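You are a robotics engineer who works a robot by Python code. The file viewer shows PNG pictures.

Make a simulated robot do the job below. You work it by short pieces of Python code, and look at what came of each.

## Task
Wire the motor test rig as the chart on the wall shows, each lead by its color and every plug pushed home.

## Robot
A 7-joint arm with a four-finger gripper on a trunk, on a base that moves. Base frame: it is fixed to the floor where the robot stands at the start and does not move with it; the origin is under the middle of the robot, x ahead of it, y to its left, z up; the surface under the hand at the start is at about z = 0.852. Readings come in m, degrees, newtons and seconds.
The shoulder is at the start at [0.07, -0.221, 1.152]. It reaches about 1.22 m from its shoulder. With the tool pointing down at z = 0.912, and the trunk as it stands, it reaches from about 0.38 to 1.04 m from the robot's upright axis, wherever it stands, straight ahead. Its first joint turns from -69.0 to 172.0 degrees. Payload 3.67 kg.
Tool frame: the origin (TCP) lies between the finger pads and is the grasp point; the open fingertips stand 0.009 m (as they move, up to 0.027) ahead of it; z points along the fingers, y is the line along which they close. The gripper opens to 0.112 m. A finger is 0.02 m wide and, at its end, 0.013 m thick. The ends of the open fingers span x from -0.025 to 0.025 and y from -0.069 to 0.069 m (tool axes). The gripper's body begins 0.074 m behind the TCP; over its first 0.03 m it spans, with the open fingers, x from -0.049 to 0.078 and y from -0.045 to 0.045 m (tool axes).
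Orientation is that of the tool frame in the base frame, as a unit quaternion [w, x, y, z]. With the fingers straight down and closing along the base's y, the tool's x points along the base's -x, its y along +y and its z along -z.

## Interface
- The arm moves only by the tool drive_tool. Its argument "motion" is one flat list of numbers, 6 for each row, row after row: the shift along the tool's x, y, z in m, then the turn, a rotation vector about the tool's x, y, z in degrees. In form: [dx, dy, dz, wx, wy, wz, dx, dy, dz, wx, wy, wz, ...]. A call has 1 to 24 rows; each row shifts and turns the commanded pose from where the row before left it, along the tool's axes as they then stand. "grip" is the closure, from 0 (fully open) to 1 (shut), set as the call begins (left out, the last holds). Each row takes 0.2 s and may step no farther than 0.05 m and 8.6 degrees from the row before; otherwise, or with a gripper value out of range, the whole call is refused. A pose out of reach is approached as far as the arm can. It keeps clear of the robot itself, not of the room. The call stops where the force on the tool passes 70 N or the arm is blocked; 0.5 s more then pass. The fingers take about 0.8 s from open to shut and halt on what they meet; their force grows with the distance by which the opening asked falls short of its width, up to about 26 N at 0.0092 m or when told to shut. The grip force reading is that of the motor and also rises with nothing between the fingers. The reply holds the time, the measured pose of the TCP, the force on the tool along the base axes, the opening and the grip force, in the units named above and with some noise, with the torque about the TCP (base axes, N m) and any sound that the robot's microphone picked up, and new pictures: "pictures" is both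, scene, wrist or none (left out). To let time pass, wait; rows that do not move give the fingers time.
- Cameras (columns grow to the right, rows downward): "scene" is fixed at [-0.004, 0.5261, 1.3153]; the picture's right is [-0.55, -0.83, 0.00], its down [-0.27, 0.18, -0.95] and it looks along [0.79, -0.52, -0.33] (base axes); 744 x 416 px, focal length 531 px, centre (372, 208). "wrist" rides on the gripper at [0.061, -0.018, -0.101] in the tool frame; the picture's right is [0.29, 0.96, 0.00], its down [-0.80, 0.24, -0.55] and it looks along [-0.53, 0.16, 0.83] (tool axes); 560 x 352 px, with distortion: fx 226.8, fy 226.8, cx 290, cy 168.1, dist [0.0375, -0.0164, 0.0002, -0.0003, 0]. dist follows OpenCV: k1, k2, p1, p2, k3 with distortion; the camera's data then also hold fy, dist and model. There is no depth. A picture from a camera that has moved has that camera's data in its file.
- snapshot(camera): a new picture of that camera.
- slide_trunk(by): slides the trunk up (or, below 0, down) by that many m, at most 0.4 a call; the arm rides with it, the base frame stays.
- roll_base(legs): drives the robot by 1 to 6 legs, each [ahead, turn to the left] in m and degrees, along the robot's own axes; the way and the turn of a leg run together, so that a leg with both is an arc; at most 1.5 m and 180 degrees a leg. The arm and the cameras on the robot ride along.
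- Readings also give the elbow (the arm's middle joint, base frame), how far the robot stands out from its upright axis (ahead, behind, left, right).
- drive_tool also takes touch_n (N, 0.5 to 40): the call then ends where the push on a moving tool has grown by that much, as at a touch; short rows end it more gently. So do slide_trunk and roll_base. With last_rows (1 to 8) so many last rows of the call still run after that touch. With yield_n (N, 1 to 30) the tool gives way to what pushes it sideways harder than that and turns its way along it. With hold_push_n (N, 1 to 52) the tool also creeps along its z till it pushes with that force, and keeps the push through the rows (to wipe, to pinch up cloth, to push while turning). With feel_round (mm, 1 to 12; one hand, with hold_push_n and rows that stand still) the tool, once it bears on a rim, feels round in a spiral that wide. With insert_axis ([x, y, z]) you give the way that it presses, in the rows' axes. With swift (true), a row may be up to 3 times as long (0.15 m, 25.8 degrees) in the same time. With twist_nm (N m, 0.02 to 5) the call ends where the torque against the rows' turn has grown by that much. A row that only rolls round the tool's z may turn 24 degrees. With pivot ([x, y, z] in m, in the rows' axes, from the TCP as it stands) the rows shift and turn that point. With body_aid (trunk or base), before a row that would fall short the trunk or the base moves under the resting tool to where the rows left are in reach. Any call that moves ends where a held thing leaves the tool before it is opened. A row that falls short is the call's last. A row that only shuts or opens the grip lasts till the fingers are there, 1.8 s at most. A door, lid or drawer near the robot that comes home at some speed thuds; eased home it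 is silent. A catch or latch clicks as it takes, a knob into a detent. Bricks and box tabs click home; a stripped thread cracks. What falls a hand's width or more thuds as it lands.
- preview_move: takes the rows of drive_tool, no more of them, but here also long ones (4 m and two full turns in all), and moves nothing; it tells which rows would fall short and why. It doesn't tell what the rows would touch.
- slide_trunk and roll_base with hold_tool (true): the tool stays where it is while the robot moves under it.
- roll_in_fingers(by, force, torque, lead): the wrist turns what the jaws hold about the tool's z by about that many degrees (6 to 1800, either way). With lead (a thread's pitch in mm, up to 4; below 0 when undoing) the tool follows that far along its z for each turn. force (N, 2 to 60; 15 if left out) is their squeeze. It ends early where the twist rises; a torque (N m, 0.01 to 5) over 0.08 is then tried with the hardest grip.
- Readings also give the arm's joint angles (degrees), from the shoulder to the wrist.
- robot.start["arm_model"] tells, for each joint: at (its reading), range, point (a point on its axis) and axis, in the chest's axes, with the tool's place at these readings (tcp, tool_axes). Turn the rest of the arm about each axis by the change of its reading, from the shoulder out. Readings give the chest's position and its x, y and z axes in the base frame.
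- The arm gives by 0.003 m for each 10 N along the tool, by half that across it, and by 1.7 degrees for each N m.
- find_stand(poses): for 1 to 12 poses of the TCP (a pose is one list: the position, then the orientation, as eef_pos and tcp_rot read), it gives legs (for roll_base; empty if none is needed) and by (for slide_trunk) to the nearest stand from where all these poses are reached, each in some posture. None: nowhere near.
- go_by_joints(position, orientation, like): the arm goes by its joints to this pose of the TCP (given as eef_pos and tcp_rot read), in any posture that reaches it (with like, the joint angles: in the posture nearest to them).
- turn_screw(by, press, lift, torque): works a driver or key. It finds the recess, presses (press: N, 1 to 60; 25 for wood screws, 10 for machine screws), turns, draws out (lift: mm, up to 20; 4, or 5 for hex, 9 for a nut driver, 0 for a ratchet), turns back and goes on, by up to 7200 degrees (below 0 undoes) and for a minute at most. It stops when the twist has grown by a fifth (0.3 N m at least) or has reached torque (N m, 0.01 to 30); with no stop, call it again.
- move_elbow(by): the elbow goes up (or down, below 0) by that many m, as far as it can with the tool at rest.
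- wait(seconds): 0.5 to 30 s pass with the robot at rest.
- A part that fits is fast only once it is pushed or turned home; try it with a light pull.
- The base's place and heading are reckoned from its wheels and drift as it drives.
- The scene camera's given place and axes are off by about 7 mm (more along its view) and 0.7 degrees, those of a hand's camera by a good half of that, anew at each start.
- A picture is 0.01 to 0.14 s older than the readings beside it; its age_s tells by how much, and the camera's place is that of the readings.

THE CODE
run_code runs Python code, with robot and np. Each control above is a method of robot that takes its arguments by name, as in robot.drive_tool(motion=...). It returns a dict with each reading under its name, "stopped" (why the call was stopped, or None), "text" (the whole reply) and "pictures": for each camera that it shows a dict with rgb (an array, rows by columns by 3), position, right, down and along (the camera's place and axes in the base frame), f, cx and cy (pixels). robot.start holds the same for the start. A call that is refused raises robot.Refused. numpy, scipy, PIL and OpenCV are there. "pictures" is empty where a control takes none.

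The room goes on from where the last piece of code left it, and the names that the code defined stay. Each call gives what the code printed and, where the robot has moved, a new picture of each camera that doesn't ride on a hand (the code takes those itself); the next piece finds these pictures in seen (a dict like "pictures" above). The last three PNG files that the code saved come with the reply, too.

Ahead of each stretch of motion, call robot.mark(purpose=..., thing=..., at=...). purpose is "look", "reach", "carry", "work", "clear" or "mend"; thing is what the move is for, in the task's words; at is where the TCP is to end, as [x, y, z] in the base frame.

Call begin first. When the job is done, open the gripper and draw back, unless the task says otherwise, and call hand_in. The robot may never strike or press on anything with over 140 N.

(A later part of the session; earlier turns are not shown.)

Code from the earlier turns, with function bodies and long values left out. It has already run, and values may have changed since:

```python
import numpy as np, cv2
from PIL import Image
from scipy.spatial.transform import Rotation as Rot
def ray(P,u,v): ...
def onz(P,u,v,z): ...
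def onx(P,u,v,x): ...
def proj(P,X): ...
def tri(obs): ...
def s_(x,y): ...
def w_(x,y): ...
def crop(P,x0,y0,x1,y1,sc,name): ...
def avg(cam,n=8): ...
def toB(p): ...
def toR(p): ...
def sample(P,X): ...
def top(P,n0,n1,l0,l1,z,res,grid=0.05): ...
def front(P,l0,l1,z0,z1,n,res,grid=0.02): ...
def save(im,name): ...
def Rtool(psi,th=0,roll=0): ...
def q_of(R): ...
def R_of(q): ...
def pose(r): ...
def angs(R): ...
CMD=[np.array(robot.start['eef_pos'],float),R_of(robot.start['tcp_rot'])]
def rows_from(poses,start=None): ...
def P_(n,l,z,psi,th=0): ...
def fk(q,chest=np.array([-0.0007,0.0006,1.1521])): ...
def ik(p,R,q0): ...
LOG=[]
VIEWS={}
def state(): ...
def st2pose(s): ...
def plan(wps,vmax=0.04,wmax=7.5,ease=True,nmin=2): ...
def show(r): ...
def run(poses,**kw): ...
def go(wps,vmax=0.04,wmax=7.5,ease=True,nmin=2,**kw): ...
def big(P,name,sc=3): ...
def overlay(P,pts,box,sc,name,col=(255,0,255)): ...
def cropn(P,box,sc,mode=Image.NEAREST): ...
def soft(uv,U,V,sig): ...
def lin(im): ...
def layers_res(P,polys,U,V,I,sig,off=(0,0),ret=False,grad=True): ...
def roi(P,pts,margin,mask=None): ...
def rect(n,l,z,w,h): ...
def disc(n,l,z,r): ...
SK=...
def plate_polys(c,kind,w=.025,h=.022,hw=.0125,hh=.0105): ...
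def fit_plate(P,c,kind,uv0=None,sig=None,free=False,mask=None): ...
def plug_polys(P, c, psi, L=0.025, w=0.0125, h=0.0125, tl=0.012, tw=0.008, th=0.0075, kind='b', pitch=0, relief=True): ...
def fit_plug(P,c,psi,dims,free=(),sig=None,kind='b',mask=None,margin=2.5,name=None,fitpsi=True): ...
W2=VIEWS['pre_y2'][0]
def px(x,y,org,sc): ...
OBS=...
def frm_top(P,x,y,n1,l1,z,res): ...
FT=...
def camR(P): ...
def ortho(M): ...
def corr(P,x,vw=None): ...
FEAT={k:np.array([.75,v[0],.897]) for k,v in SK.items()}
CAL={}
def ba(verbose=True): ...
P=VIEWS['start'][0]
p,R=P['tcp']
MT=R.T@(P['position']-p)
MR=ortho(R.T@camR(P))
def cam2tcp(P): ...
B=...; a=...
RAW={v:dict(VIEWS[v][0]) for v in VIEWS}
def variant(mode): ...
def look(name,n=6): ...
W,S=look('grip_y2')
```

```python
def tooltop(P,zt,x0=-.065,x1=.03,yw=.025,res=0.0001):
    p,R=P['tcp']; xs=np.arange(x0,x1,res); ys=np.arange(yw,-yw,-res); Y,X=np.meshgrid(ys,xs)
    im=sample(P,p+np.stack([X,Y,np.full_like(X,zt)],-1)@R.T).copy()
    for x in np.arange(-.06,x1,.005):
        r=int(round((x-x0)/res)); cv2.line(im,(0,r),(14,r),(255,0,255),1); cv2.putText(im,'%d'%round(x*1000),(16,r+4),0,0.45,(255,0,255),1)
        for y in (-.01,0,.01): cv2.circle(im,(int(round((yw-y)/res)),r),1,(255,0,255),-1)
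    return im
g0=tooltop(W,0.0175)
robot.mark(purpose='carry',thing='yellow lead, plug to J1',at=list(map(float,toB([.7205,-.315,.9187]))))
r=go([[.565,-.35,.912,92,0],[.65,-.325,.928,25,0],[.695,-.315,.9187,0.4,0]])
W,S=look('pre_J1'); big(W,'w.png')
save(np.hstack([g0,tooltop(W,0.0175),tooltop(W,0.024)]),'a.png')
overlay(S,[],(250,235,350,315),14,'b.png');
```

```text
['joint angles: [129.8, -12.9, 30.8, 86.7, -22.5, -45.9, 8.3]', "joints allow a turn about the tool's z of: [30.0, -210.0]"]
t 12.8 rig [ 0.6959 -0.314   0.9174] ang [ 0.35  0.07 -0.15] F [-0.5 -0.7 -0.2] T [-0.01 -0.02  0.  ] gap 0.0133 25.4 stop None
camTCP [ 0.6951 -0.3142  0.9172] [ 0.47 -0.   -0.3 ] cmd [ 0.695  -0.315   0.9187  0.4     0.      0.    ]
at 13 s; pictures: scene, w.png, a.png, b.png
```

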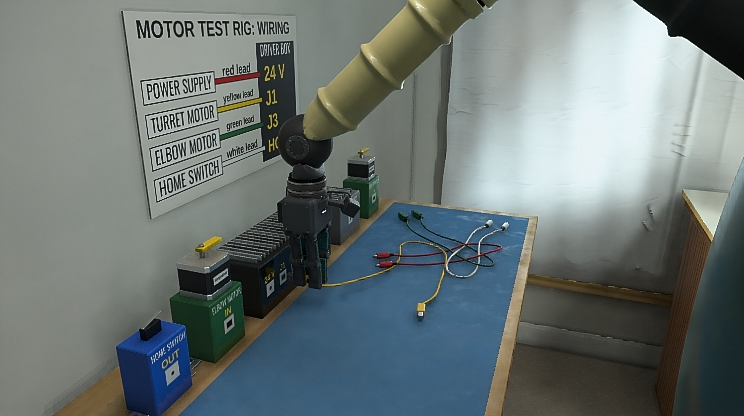

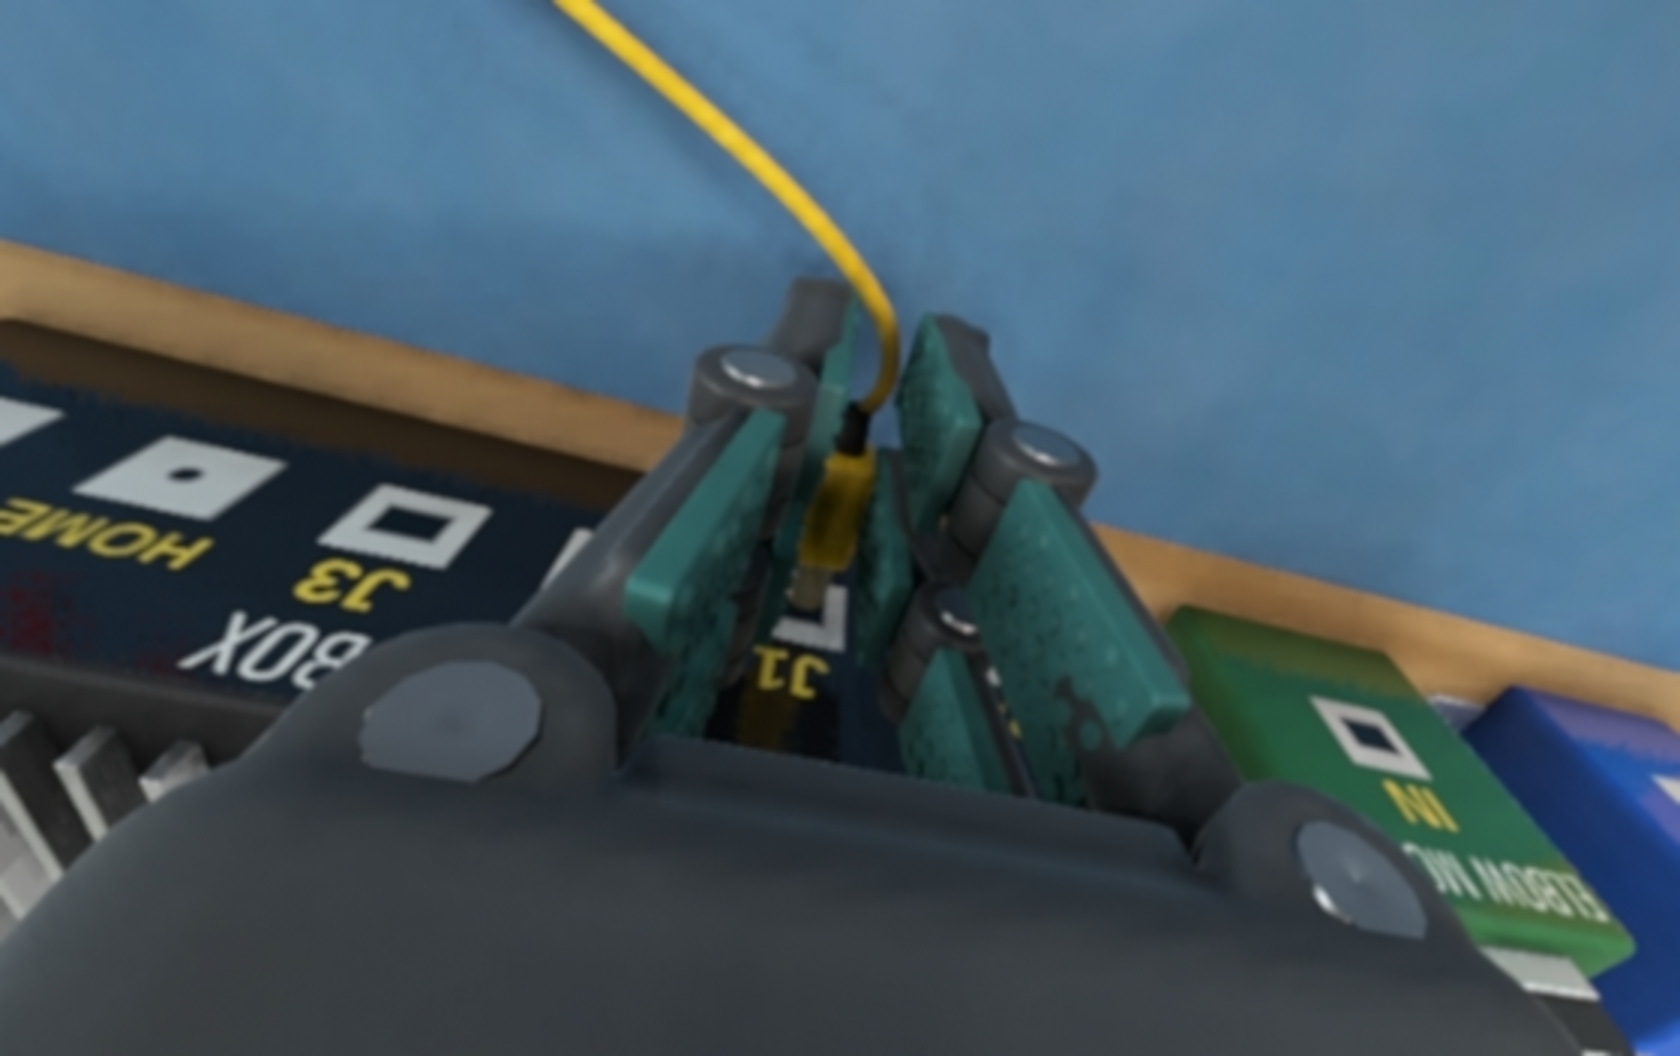

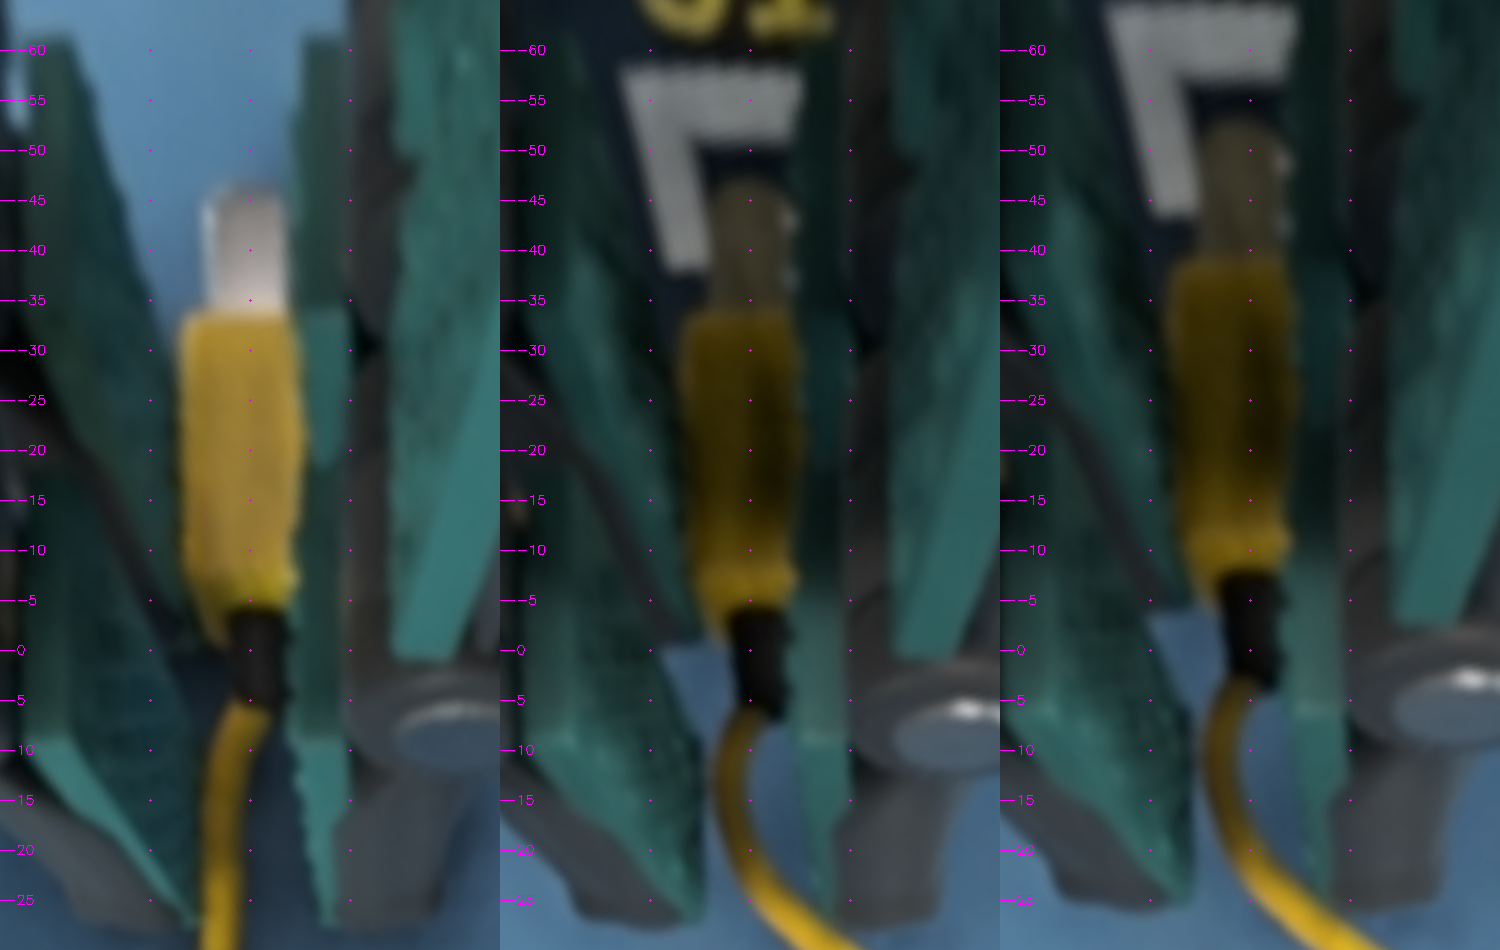

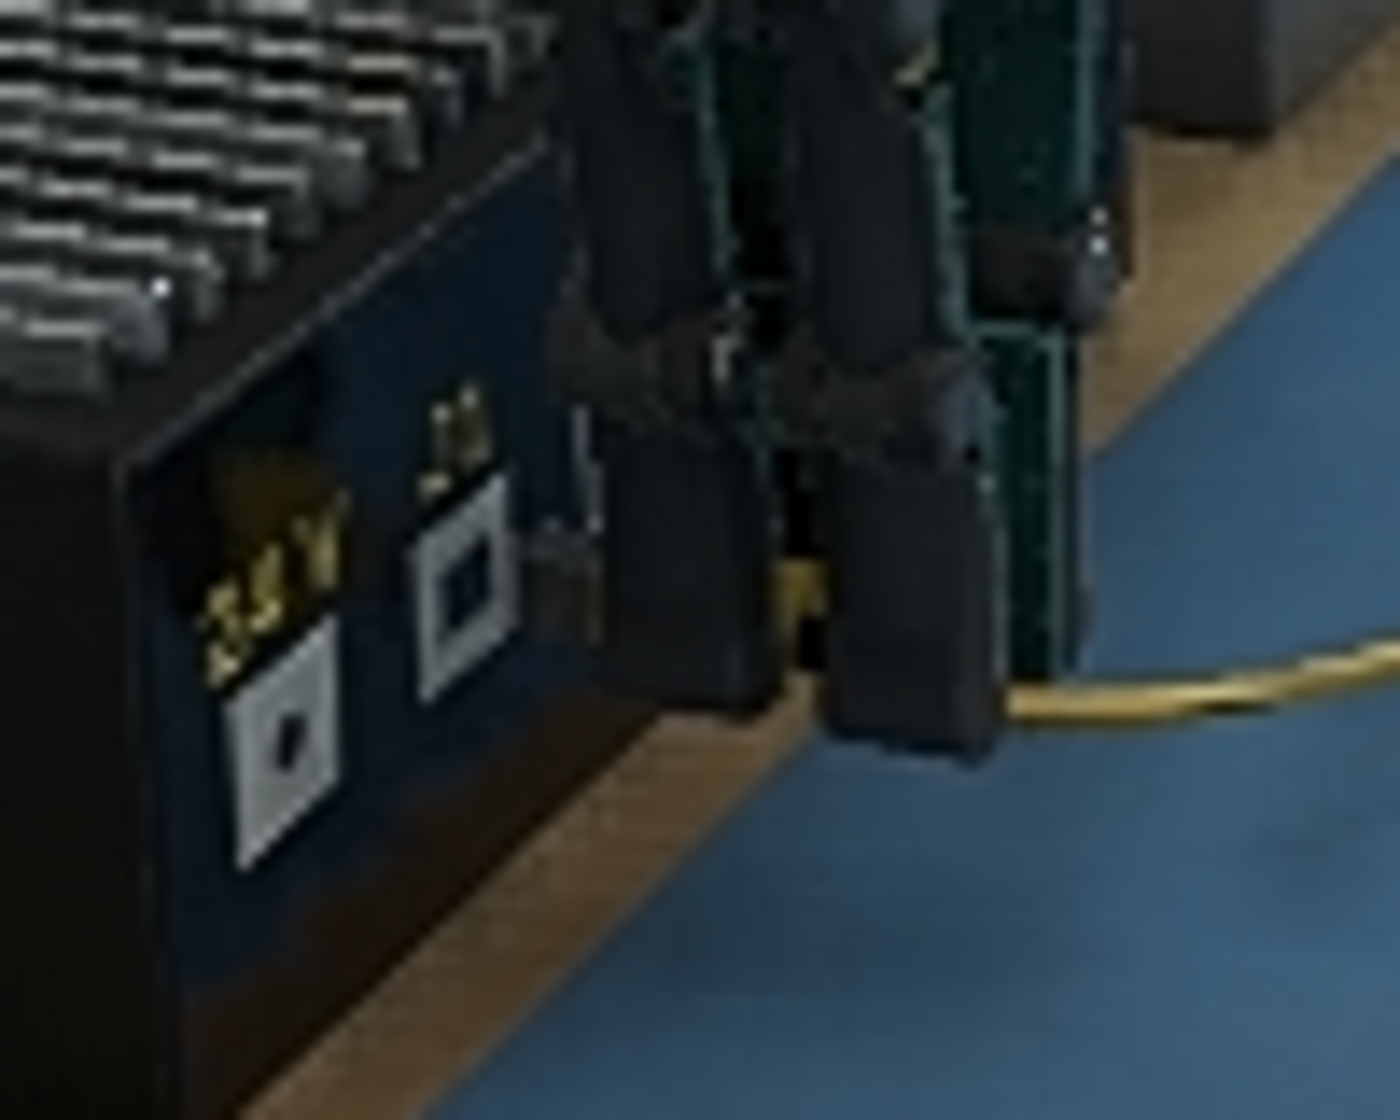

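```python
def add_plates(view,keys,sg=0.15,mask=None):
    Wv=corr(VIEWS[view][0],CAL['xw'])
    for k in keys:
        uv,e,x=fit_plate(Wv,FEAT[k],SK[k][1],free=False,mask=mask); print(view,k,uv.round(2),(uv-proj(Wv,toB(FEAT[k]))[0]).round(2),round(e,3))
        OBS[:]=[o for o in OBS if not(o[0]==view and o[1]==k)]; OBS.append((view,k,uv,sg))
def plate_polys(c,kind,w=.024,h=.022,hw=.0128,hh=.0098):
    n,l,z=c
    return [rect(n,l,z,w,h), rect(n,l,z,hw,hh) if kind=='b' else disc(n,l,z,.0035 if kind=='r' else .0025)]
add_plates('pre_J1',['J3','HOME','el'],0.2)
def frm_tool(P,x,y,zt,x0=-.065,yw=.025,res=.0001):
    p,R=P['tcp']; return proj(P,p+R@np.array([x0+y*res,yw-x*res,zt]))[0]
Wg=corr(VIEWS['grip_y2'][0],CAL['xw'])
uvtop=frm_tool(Wg,242,447,0.0175); print(uvtop)
OBS.append(('grip_y2','y2top',uvtop,1.0))
# scene fingertips in this view
FT+=[('pre_J1','S',-.025,1,.011,px(607,700,(250,235),14),.6),('pre_J1','S',.025,1,.011,px(985,768,(250,235),14),.6)]
ba(); print({k:v.round(2) for k,v in CAL['Vw'].items()})
```

```text
pre_J1 J3 [136.59 174.23] [ 2.37 -3.92] 0.042
pre_J1 HOME [ 61.6  158.17] [ 2.6  -4.09] 0.027
pre_J1 el [454.9  250.41] [0.57 2.76] 0.138
[277.7479 172.6349]
pre_J1 J3 [-0.09  0.57]
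grip_y2 y2top [-0.66 -3.23]
FT mid1 W 0.025 -1 [-0.14 -1.34]
cost 47.403428101018406 83
wrist [ 2.41  0.5  -0.47 -0.04  0.1   0.02] [0.31 0.4  0.68 0.11 0.12 0.17]
scene [-1.11 -1.18  0.29 -0.23 -0.46 -0.54]
tip [26.72  0.43] plane [750.76  -9.55 893.88] [0.53 3.45 0.82]
hs [ 0.7472 -0.0239  0.8939]; el [ 0.7484 -0.1491  0.8939]; 24 [ 0.7495 -0.2693  0.8939]; J1 [ 0.7499 -0.3134  0.8938]; J2 [ 0.7503 -0.3575  0.8939]; J3 [ 0.7506 -0.4016  0.8938]; HOME [ 0.7513 -0.4457  0.8939]; STOP [ 0.7516 -0.4899  0.8939]; ps [ 0.753  -0.63    0.8939]; tur [ 0.7545 -0.7901  0.8939]; y2top [ 0.5461 -0.3378  0.8654]; y1top [ 0.5069 -0.3464  0.8652]; {'grip_y2': array([ 0.45,  0.  , -0.25, -0.  , -0.01, -0.01]), 'mid1': array([-0.22,  0.11,  0.42,  0.08,  0.03, -0.13]), 'pre_J1': array([ 0.21, -0.14,  0.13, -0.37, -0.16,  0.63]), 'pre_y2': array([-0.79, -0.22, -0.13, -0.01,  0.02,  0.01]), 'start': array([ 0.17,  0.25, -0.15,  0.21,  0.04, -0.06])}
at 13 s; pictures: none, as the robot has not moved
```

```python
Wv=VIEWS['pre_J1'][0]
uv,e,x=fit_plate(corr(Wv,CAL['xw']),FEAT['el'],'b',uv0=w_(1370,738)[1:],free=True); print(uv,e,x)
OBS[:]=[o for o in OBS if not(o[0]=='pre_J1' and o[1]=='el') and o[0]!='grip_y2']; OBS.append(('pre_J1','el',uv,.2))
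for k in ['J3','HOME']: print(fit_plate(corr(Wv,CAL['xw']),FEAT[k],SK[k][1],uv0=[o[2] for o in OBS if o[0]=='pre_J1' and o[1]==k][0],free=True))
ba(); print({k:v.round(2) for k,v in CAL['Vw'].items()})
W=corr(Wv,CAL['xw']); S=corr(VIEWS['pre_J1'][1],CAL['xs'])
save(front(W,-0.47,-0.12,0.85,0.95,0.7505,0.0002,0.01),'a.png')
overlay(W,np.vstack([rect(*FEAT[k],.024,.022) for k in ['el','J1','J2','J3','HOME']]),(0,100,560,300),3,'b.png');
```

```text
[455.9336 244.8578] 0.03122758802005954 [25.4279 22.3568 12.9013  9.0438  1.0194]
(array([136.6109, 174.2298]), np.float64(0.02595745591450415), array([24.516 , 22.6449, 13.1656,  8.8657,  1.0353]))
(array([ 61.6458, 158.1574]), np.float64(0.02501644935419558), array([24.1405, 22.4195, 12.501 , 10.5   ,  1.034 ]))
FT mid1 W 0.025 -1 [-0.23 -1.51]
cost 22.110806856047795 81
wrist [ 2.31  0.75 -0.26  0.04  0.13  0.14] [0.28 0.39 0.67 0.11 0.11 0.15]
scene [-1.42 -0.43  2.31 -0.22 -0.43 -0.67]
tip [26.71  0.41] plane [750.23 -10.73 892.96] [0.54 3.18 0.82]
hs [ 0.7462 -0.0246  0.893 ]; el [ 0.7475 -0.1496  0.893 ]; 24 [ 0.7489 -0.2698  0.893 ]; J1 [ 0.7493 -0.3139  0.8929]; J2 [ 0.7497 -0.358   0.893 ]; J3 [ 0.7502 -0.4021  0.8929]; HOME [ 0.7507 -0.4462  0.893 ]; STOP [ 0.7512 -0.4903  0.893 ]; ps [ 0.7527 -0.6306  0.893 ]; tur [ 0.7544 -0.791   0.893 ]; y2top [ 0.546  -0.3382  0.8647]; y1top [ 0.5065 -0.3467  0.865 ]; {'mid1': array([-0.17,  0.  ,  0.19, -0.03,  0.01, -0.08]), 'pre_J1': array([ 0.56,  0.31,  0.45,  0.01, -0.04,  0.03]), 'pre_y2': array([-0.61, -0.58, -0.35, -0.02,  0.01,  0.02]), 'start': array([ 0.19,  0.18, -0.27,  0.03,  0.  ,  0.04])}
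at 13 s; pictures: a.png, b.png
```

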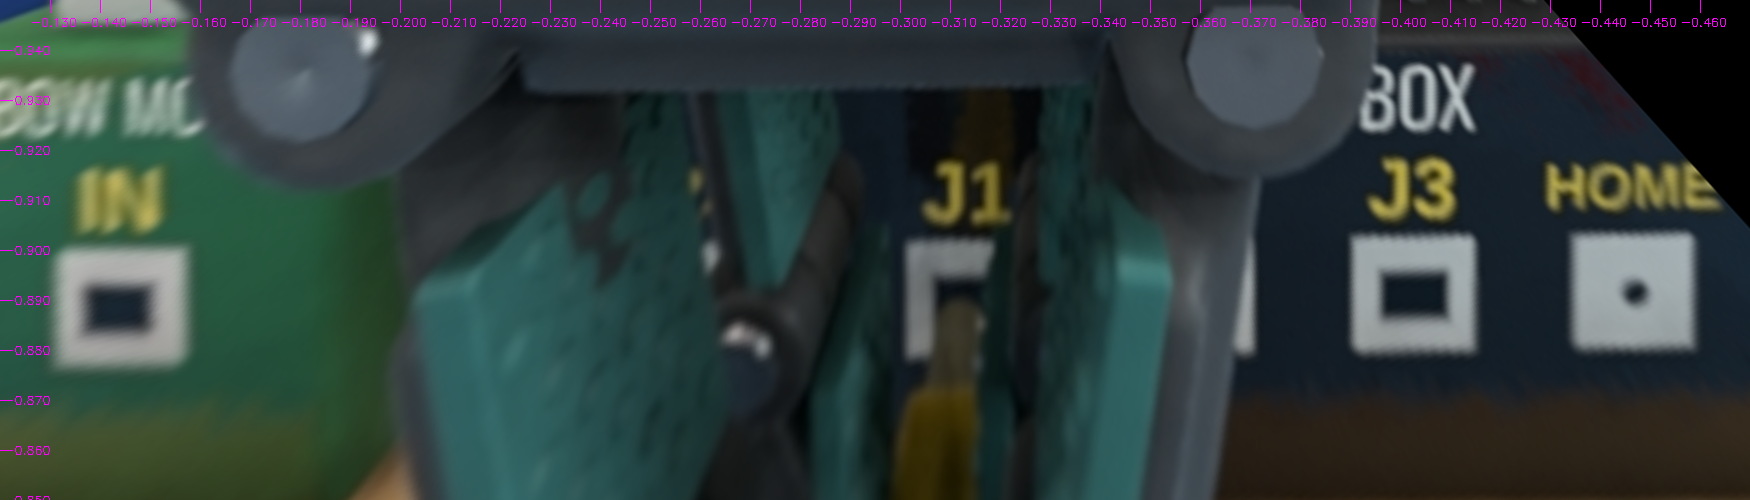

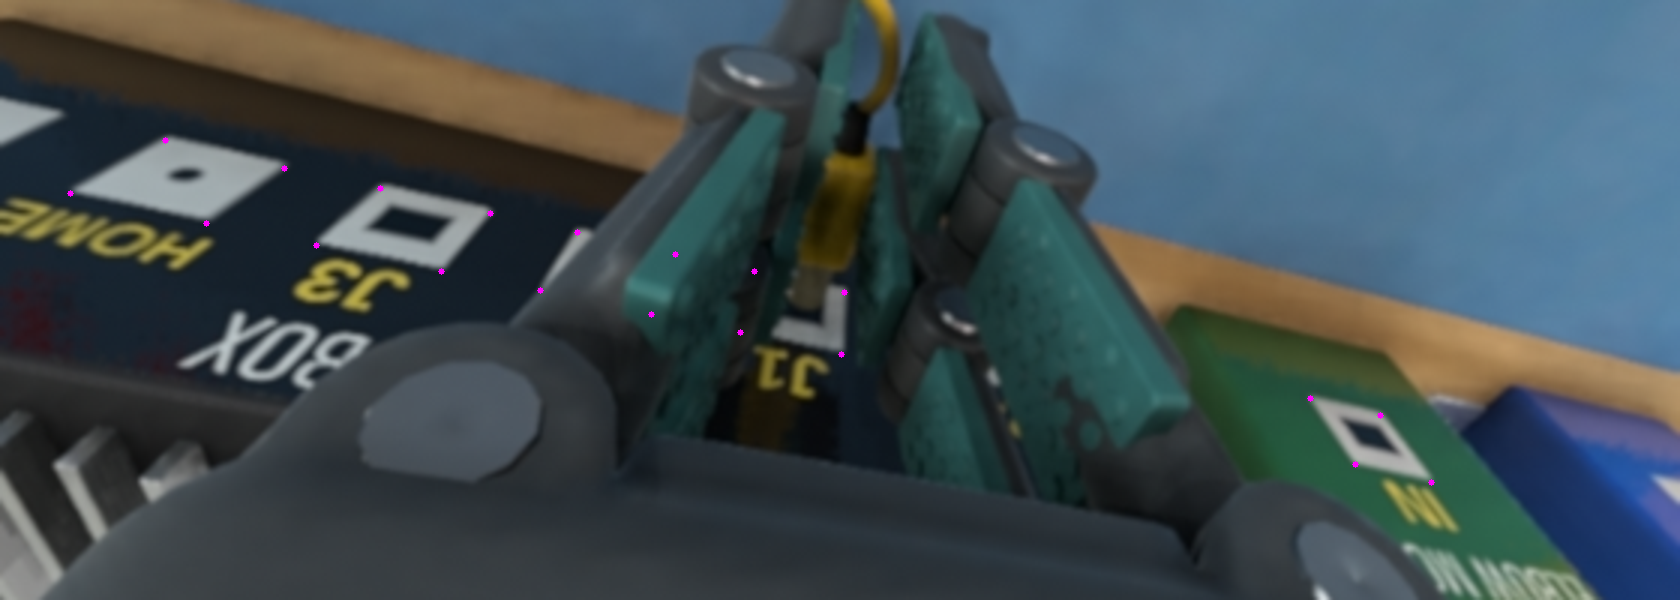

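```python
def wire_pts(c,psi,L=.026,w=.0125,h=.0125,tl=.012,tw=.008,th=.0073,pitch=0,kind='b'):
    p,t=np.radians([psi,pitch]); d=toB([np.cos(p)*np.cos(t),np.sin(p)*np.cos(t),np.sin(t)]); s=toB([-np.sin(p),np.cos(p),0]); u=np.cross(d,s); C=toB(c); E=[]
    for a0,a1,ww,hh in((-L,0,w,h),(0,tl,tw,th)):
        if kind=='b': ring=[i*ww/2*s+j*hh/2*u for i,j in((-1,-1),(1,-1),(1,1),(-1,1))]
        else: ring=[ww/2*(np.cos(a)*s+np.sin(a)*u) for a in np.arange(12)*np.pi/6]
        m=len(ring)
        for i in range(m):
            for a in(a0,a1): E.append((C+a*d+ring[i],C+a*d+ring[(i+1)%m]))
            if kind=='b' or i%3==0: E.append((C+a0*d+ring[i],C+a1*d+ring[i]))
    return E
def loop(pts): return [(pts[i],pts[(i+1)%len(pts)]) for i in range(len(pts))]
def wire(P,groups,center,half,sc,gamma=0.7):
    u,v=proj(P,toB(center))[0]; x0,y0=max(int(u-half),0),max(int(v-half),0); x1,y1=x0+2*half,y0+2*half
    src=np.zeros((2*half,2*half,3),np.uint8); c=P['rgb'][y0:y1,x0:x1]; src[:c.shape[0],:c.shape[1]]=c
    src=(255*(src/255.)**gamma).astype(np.uint8)
    im=np.array(Image.fromarray(src).resize((2*half*sc,2*half*sc),Image.BICUBIC)); raw=im.copy()
    for E,col in groups:
        for a,b in E:
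            q=(proj(P,np.array([a,b]))-[x0,y0]+.5)*sc-.5
            cv2.line(im,tuple((q[0]*8).round().astype(int)),tuple((q[1]*8).round().astype(int)),col,1,cv2.LINE_AA,3)
    print('crop origin',x0,y0,'scale',sc)
    return np.hstack([raw,im])
def sock_wire(k):
    a,b=plate_polys(FEAT[k],SK[k][1]); return loop(a)+loop(b)
def viewcams(v): return corr(VIEWS[v][0],CAL['xw'],CAL['Vw'].get(v)),corr(VIEWS[v][1],CAL['xs'])
def true_tcp(v):
    p,R=VIEWS[v][0]['tcp']; w=CAL['Vw'].get(v,np.zeros(6)); return p+w[:3]/1000,Rot.from_rotvec(w[3:],degrees=True).as_matrix()@R
def showfit(v,k,ct,dims={},pitch=0,dpsi=0):
    Wc,Sc=viewcams(v); p,R=true_tcp(v); c=toR(p+R@np.array(ct)); psi,th,_=angs(R)
    G=[(wire_pts(c,psi+dpsi,pitch=th+pitch,**dims),(255,0,255))]+([(sock_wire(k),(0,255,255))] if k else [])
    save(wire(Wc,G,c-[.004,0,0],40,11),'a.png'); save(wire(Sc,G,c-[.004,0,0],22,20),'b.png')
    if k: print('plug front',c,'socket',FEAT[k],'socket-plug',(FEAT[k]-c)*1000)
showfit('pre_J1','J1',[-.032,0,.022])
```

```text
crop origin 233 137 scale 11
crop origin 273 255 scale 20
plug front [ 0.7278 -0.3141  0.8956] socket [ 0.7493 -0.3139  0.8929] socket-plug [21.5278  0.1802 -2.7007]
at 13 s; pictures: a.png, b.png
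```

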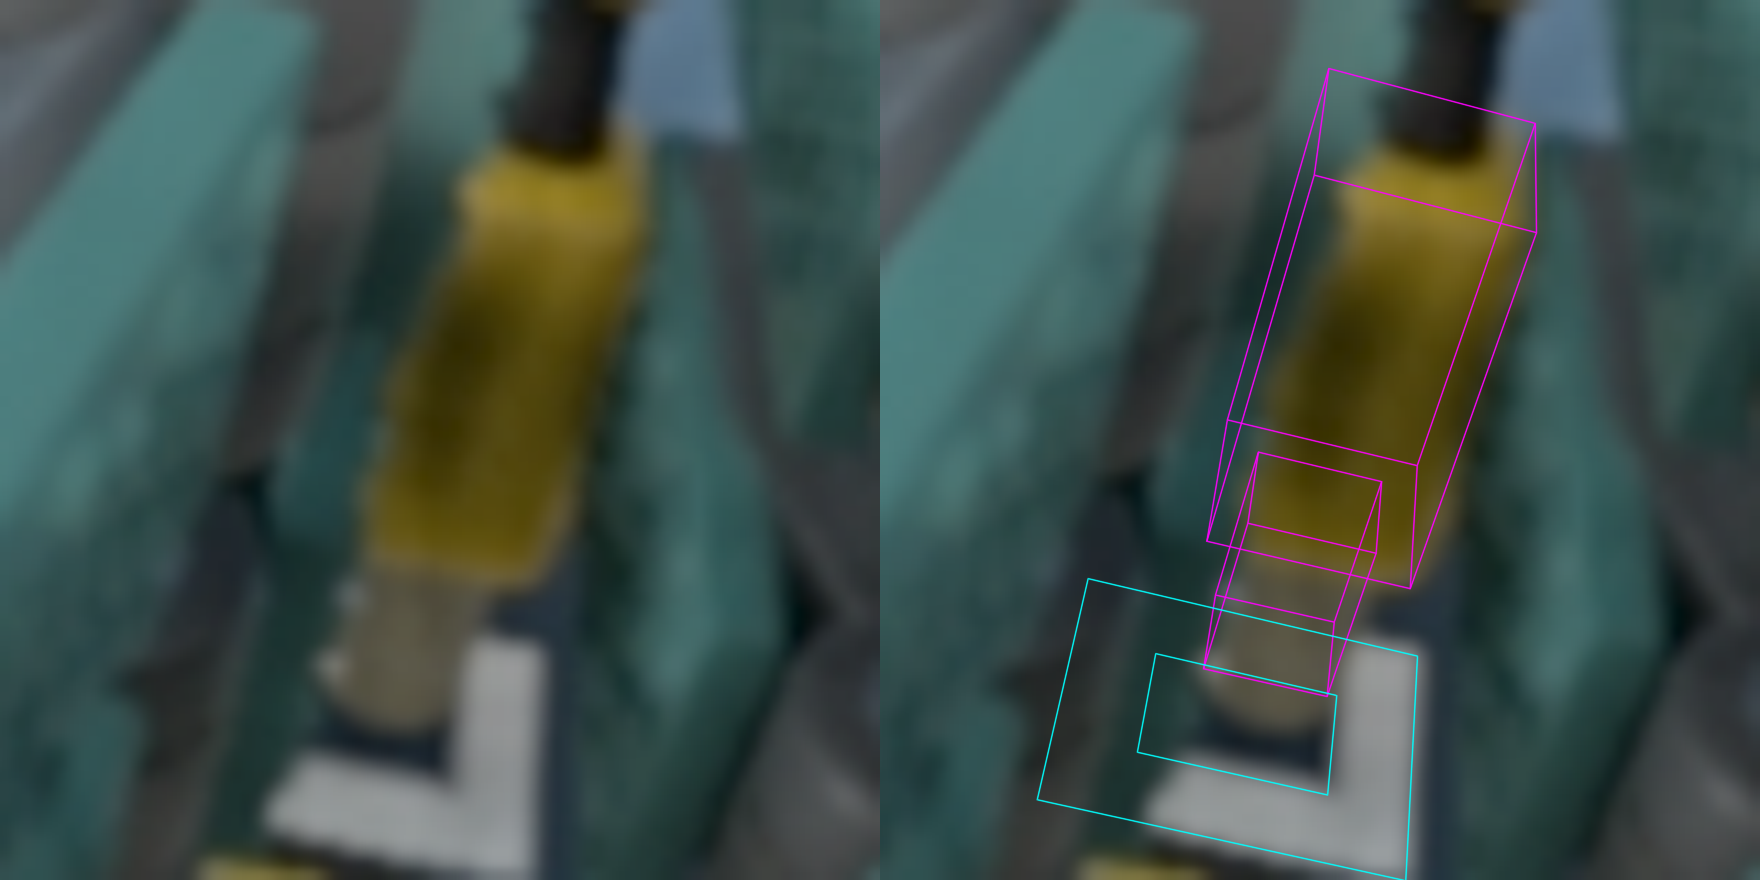

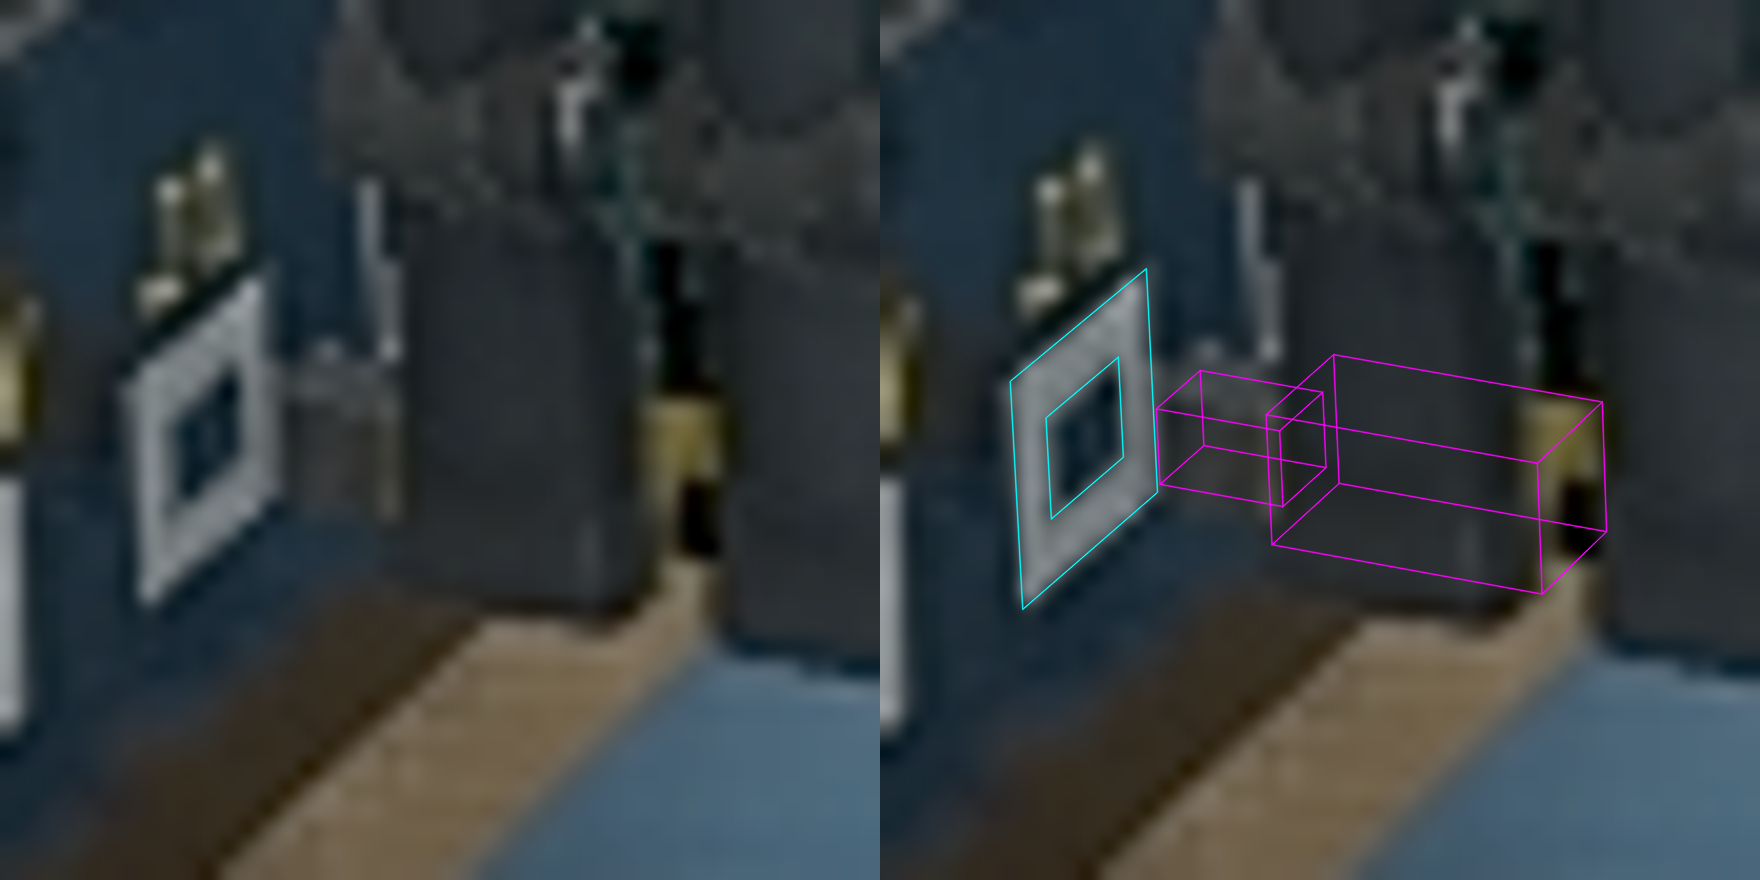

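```python
robot.mark(purpose='work',thing='yellow plug into J1',at=list(map(float,toB([.7165,-.315,.916]))))
s=state(); s0=s.copy()
ws=[s+[.003,-.0002,-.0020,0,0,0],s+[.006,-.0002,-.0027,0,0,0]]+[s+[.006+.003*i,-.0002,-.0027,0,0,0] for i in range(1,7)]
r=run([st2pose(w) for w in ws],touch_n=8)
W,S=look('in_J1')
showfit('in_J1','J1',[-.032,0.0005,.022])
```

```text
time_s: 14.3
eef_pos: [0.7515, 0.1701, 0.9152]
tcp_rot: [-0.002, -0.321, 0.947, -0.002]
ft_force: [-1.7, -3.1, -0.3]
wrist_torque: [-0.08, 0.05, -0.01]
finger_gap: 0.0133
grasp_force: 25.7
joint angles: [128.8, -13.3, 30.8, 85.0, -22.3, -46.9, 7.9]
elbow: [0.4841, -0.0822, 1.4427]
joints allow a turn about the tool's z of: [30.0, -200.0]
trunk travel left (down, up): [-0.6, 0.24]
robot x, y, heading: [-0.0024, -0.0016, 0.2]
stands out: [0.822, 0.28, 0.3, 0.302]
chest position: [-0.0007, 0.0007, 1.1518]
chest axes: [[1.0, 0.0001, -0.0001], [-0.0001, 1.0, 0.0002], [0.0001, -0.0002, 1.0]]
stopped in row 5: the force on the tool changed by as much as was asked; the commanded pose now lies on the row's line, as far along as the tool got
t 14.3 rig [ 0.7034 -0.3146  0.9152] ang [ 0.6  -0.29 -0.14] F [-3.2 -1.5 -0.3] T [-0.03  0.09 -0.01] gap 0.0133 25.7 stop stopped in row 5: the force on the tool changed by as much as was asked; the commanded pose now lies on the row's line, as far along as the tool got
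camTCP [ 0.7024 -0.3148  0.9159] [ 0.65 -0.2  -0.04] cmd [ 0.7034 -0.3146  0.9152  0.6001 -0.2906 -0.1435]
crop origin 234 137 scale 11
crop origin 270 255 scale 20
plug front [ 0.7343 -0.3139  0.8937] socket [ 0.7493 -0.3139  0.8929] socket-plug [14.9846  0.0328 -0.7973]
at 14 s; pictures: scene, a.png, b.png
```

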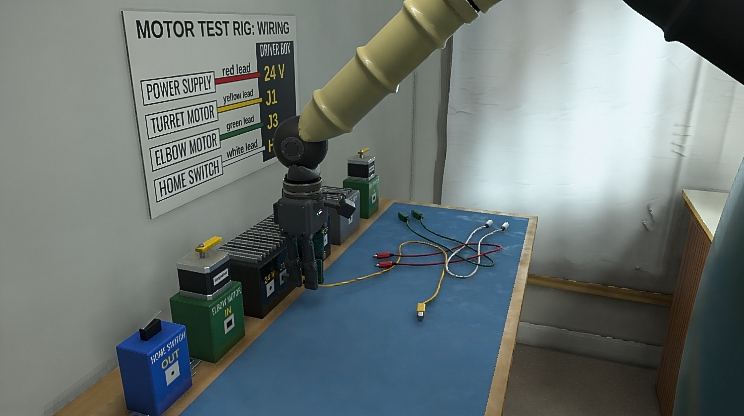

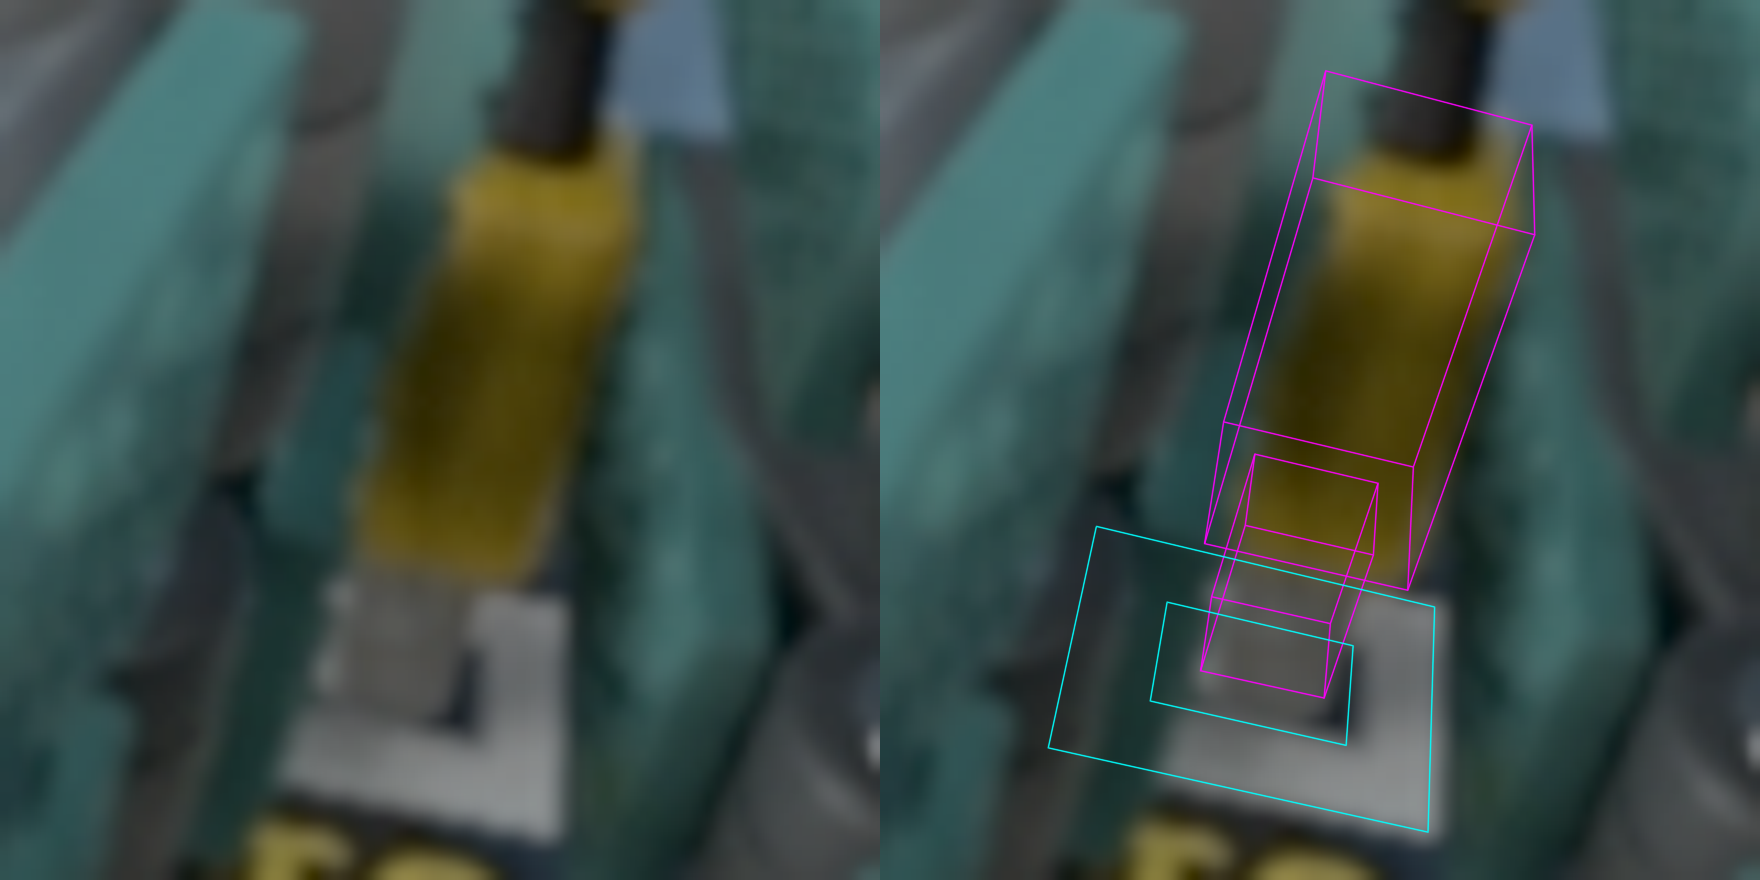

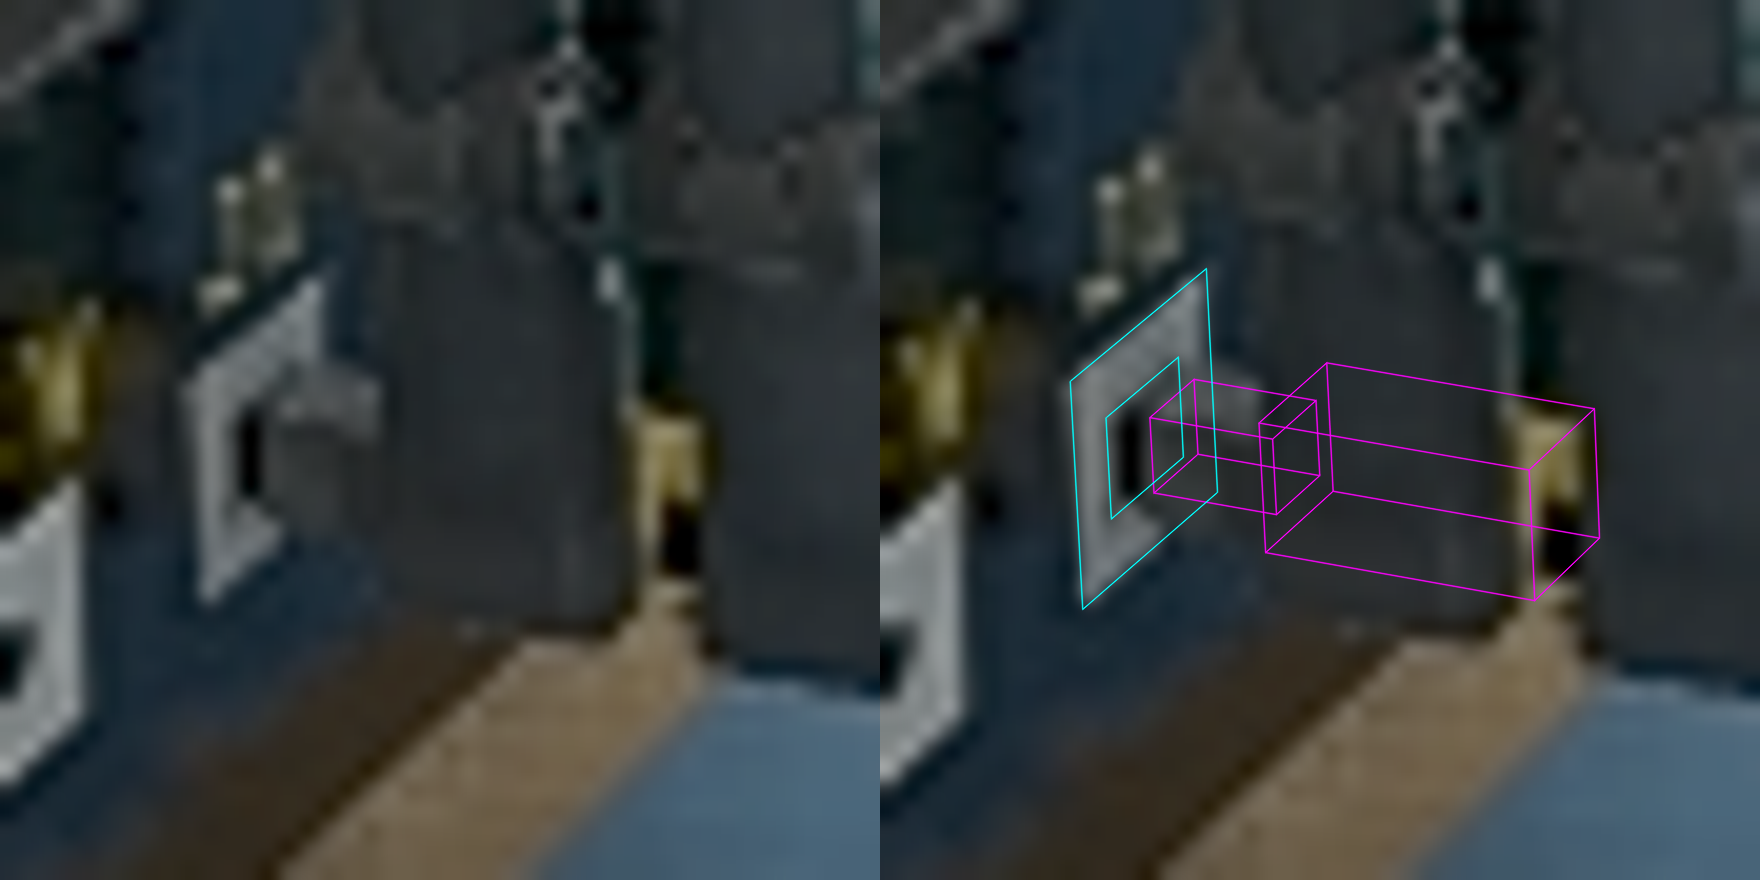

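```python
DB=dict(L=.026,w=.0125,h=.0157,tl=.014,tw=.008,th=.0117)
showfit('pre_J1','J1',[-.0315,0.0005,.0225],DB)
Sc=corr(avg('scene',16),CAL['xs'])
G=[(wire_pts([.5037,-.3338,.8595],102,**DB),(255,0,255))]
save(wire(Sc,G,[.506,-.340,.86],16,26,0.6),'a.png')
# cable shape
W,S=viewcams('in_J1')
save(np.hstack([overlay(S,[],(290,225,460,305),6,None)]),'c.png')
```

```text
crop origin 234 136 scale 11
crop origin 273 255 scale 20
plug front [ 0.7273 -0.3136  0.8951] socket [ 0.7493 -0.3139  0.8929] socket-plug [22.0319 -0.3126 -2.1976]
crop origin 403 295 scale 26
at 14 s; pictures: b.png, a.png, c.png
```

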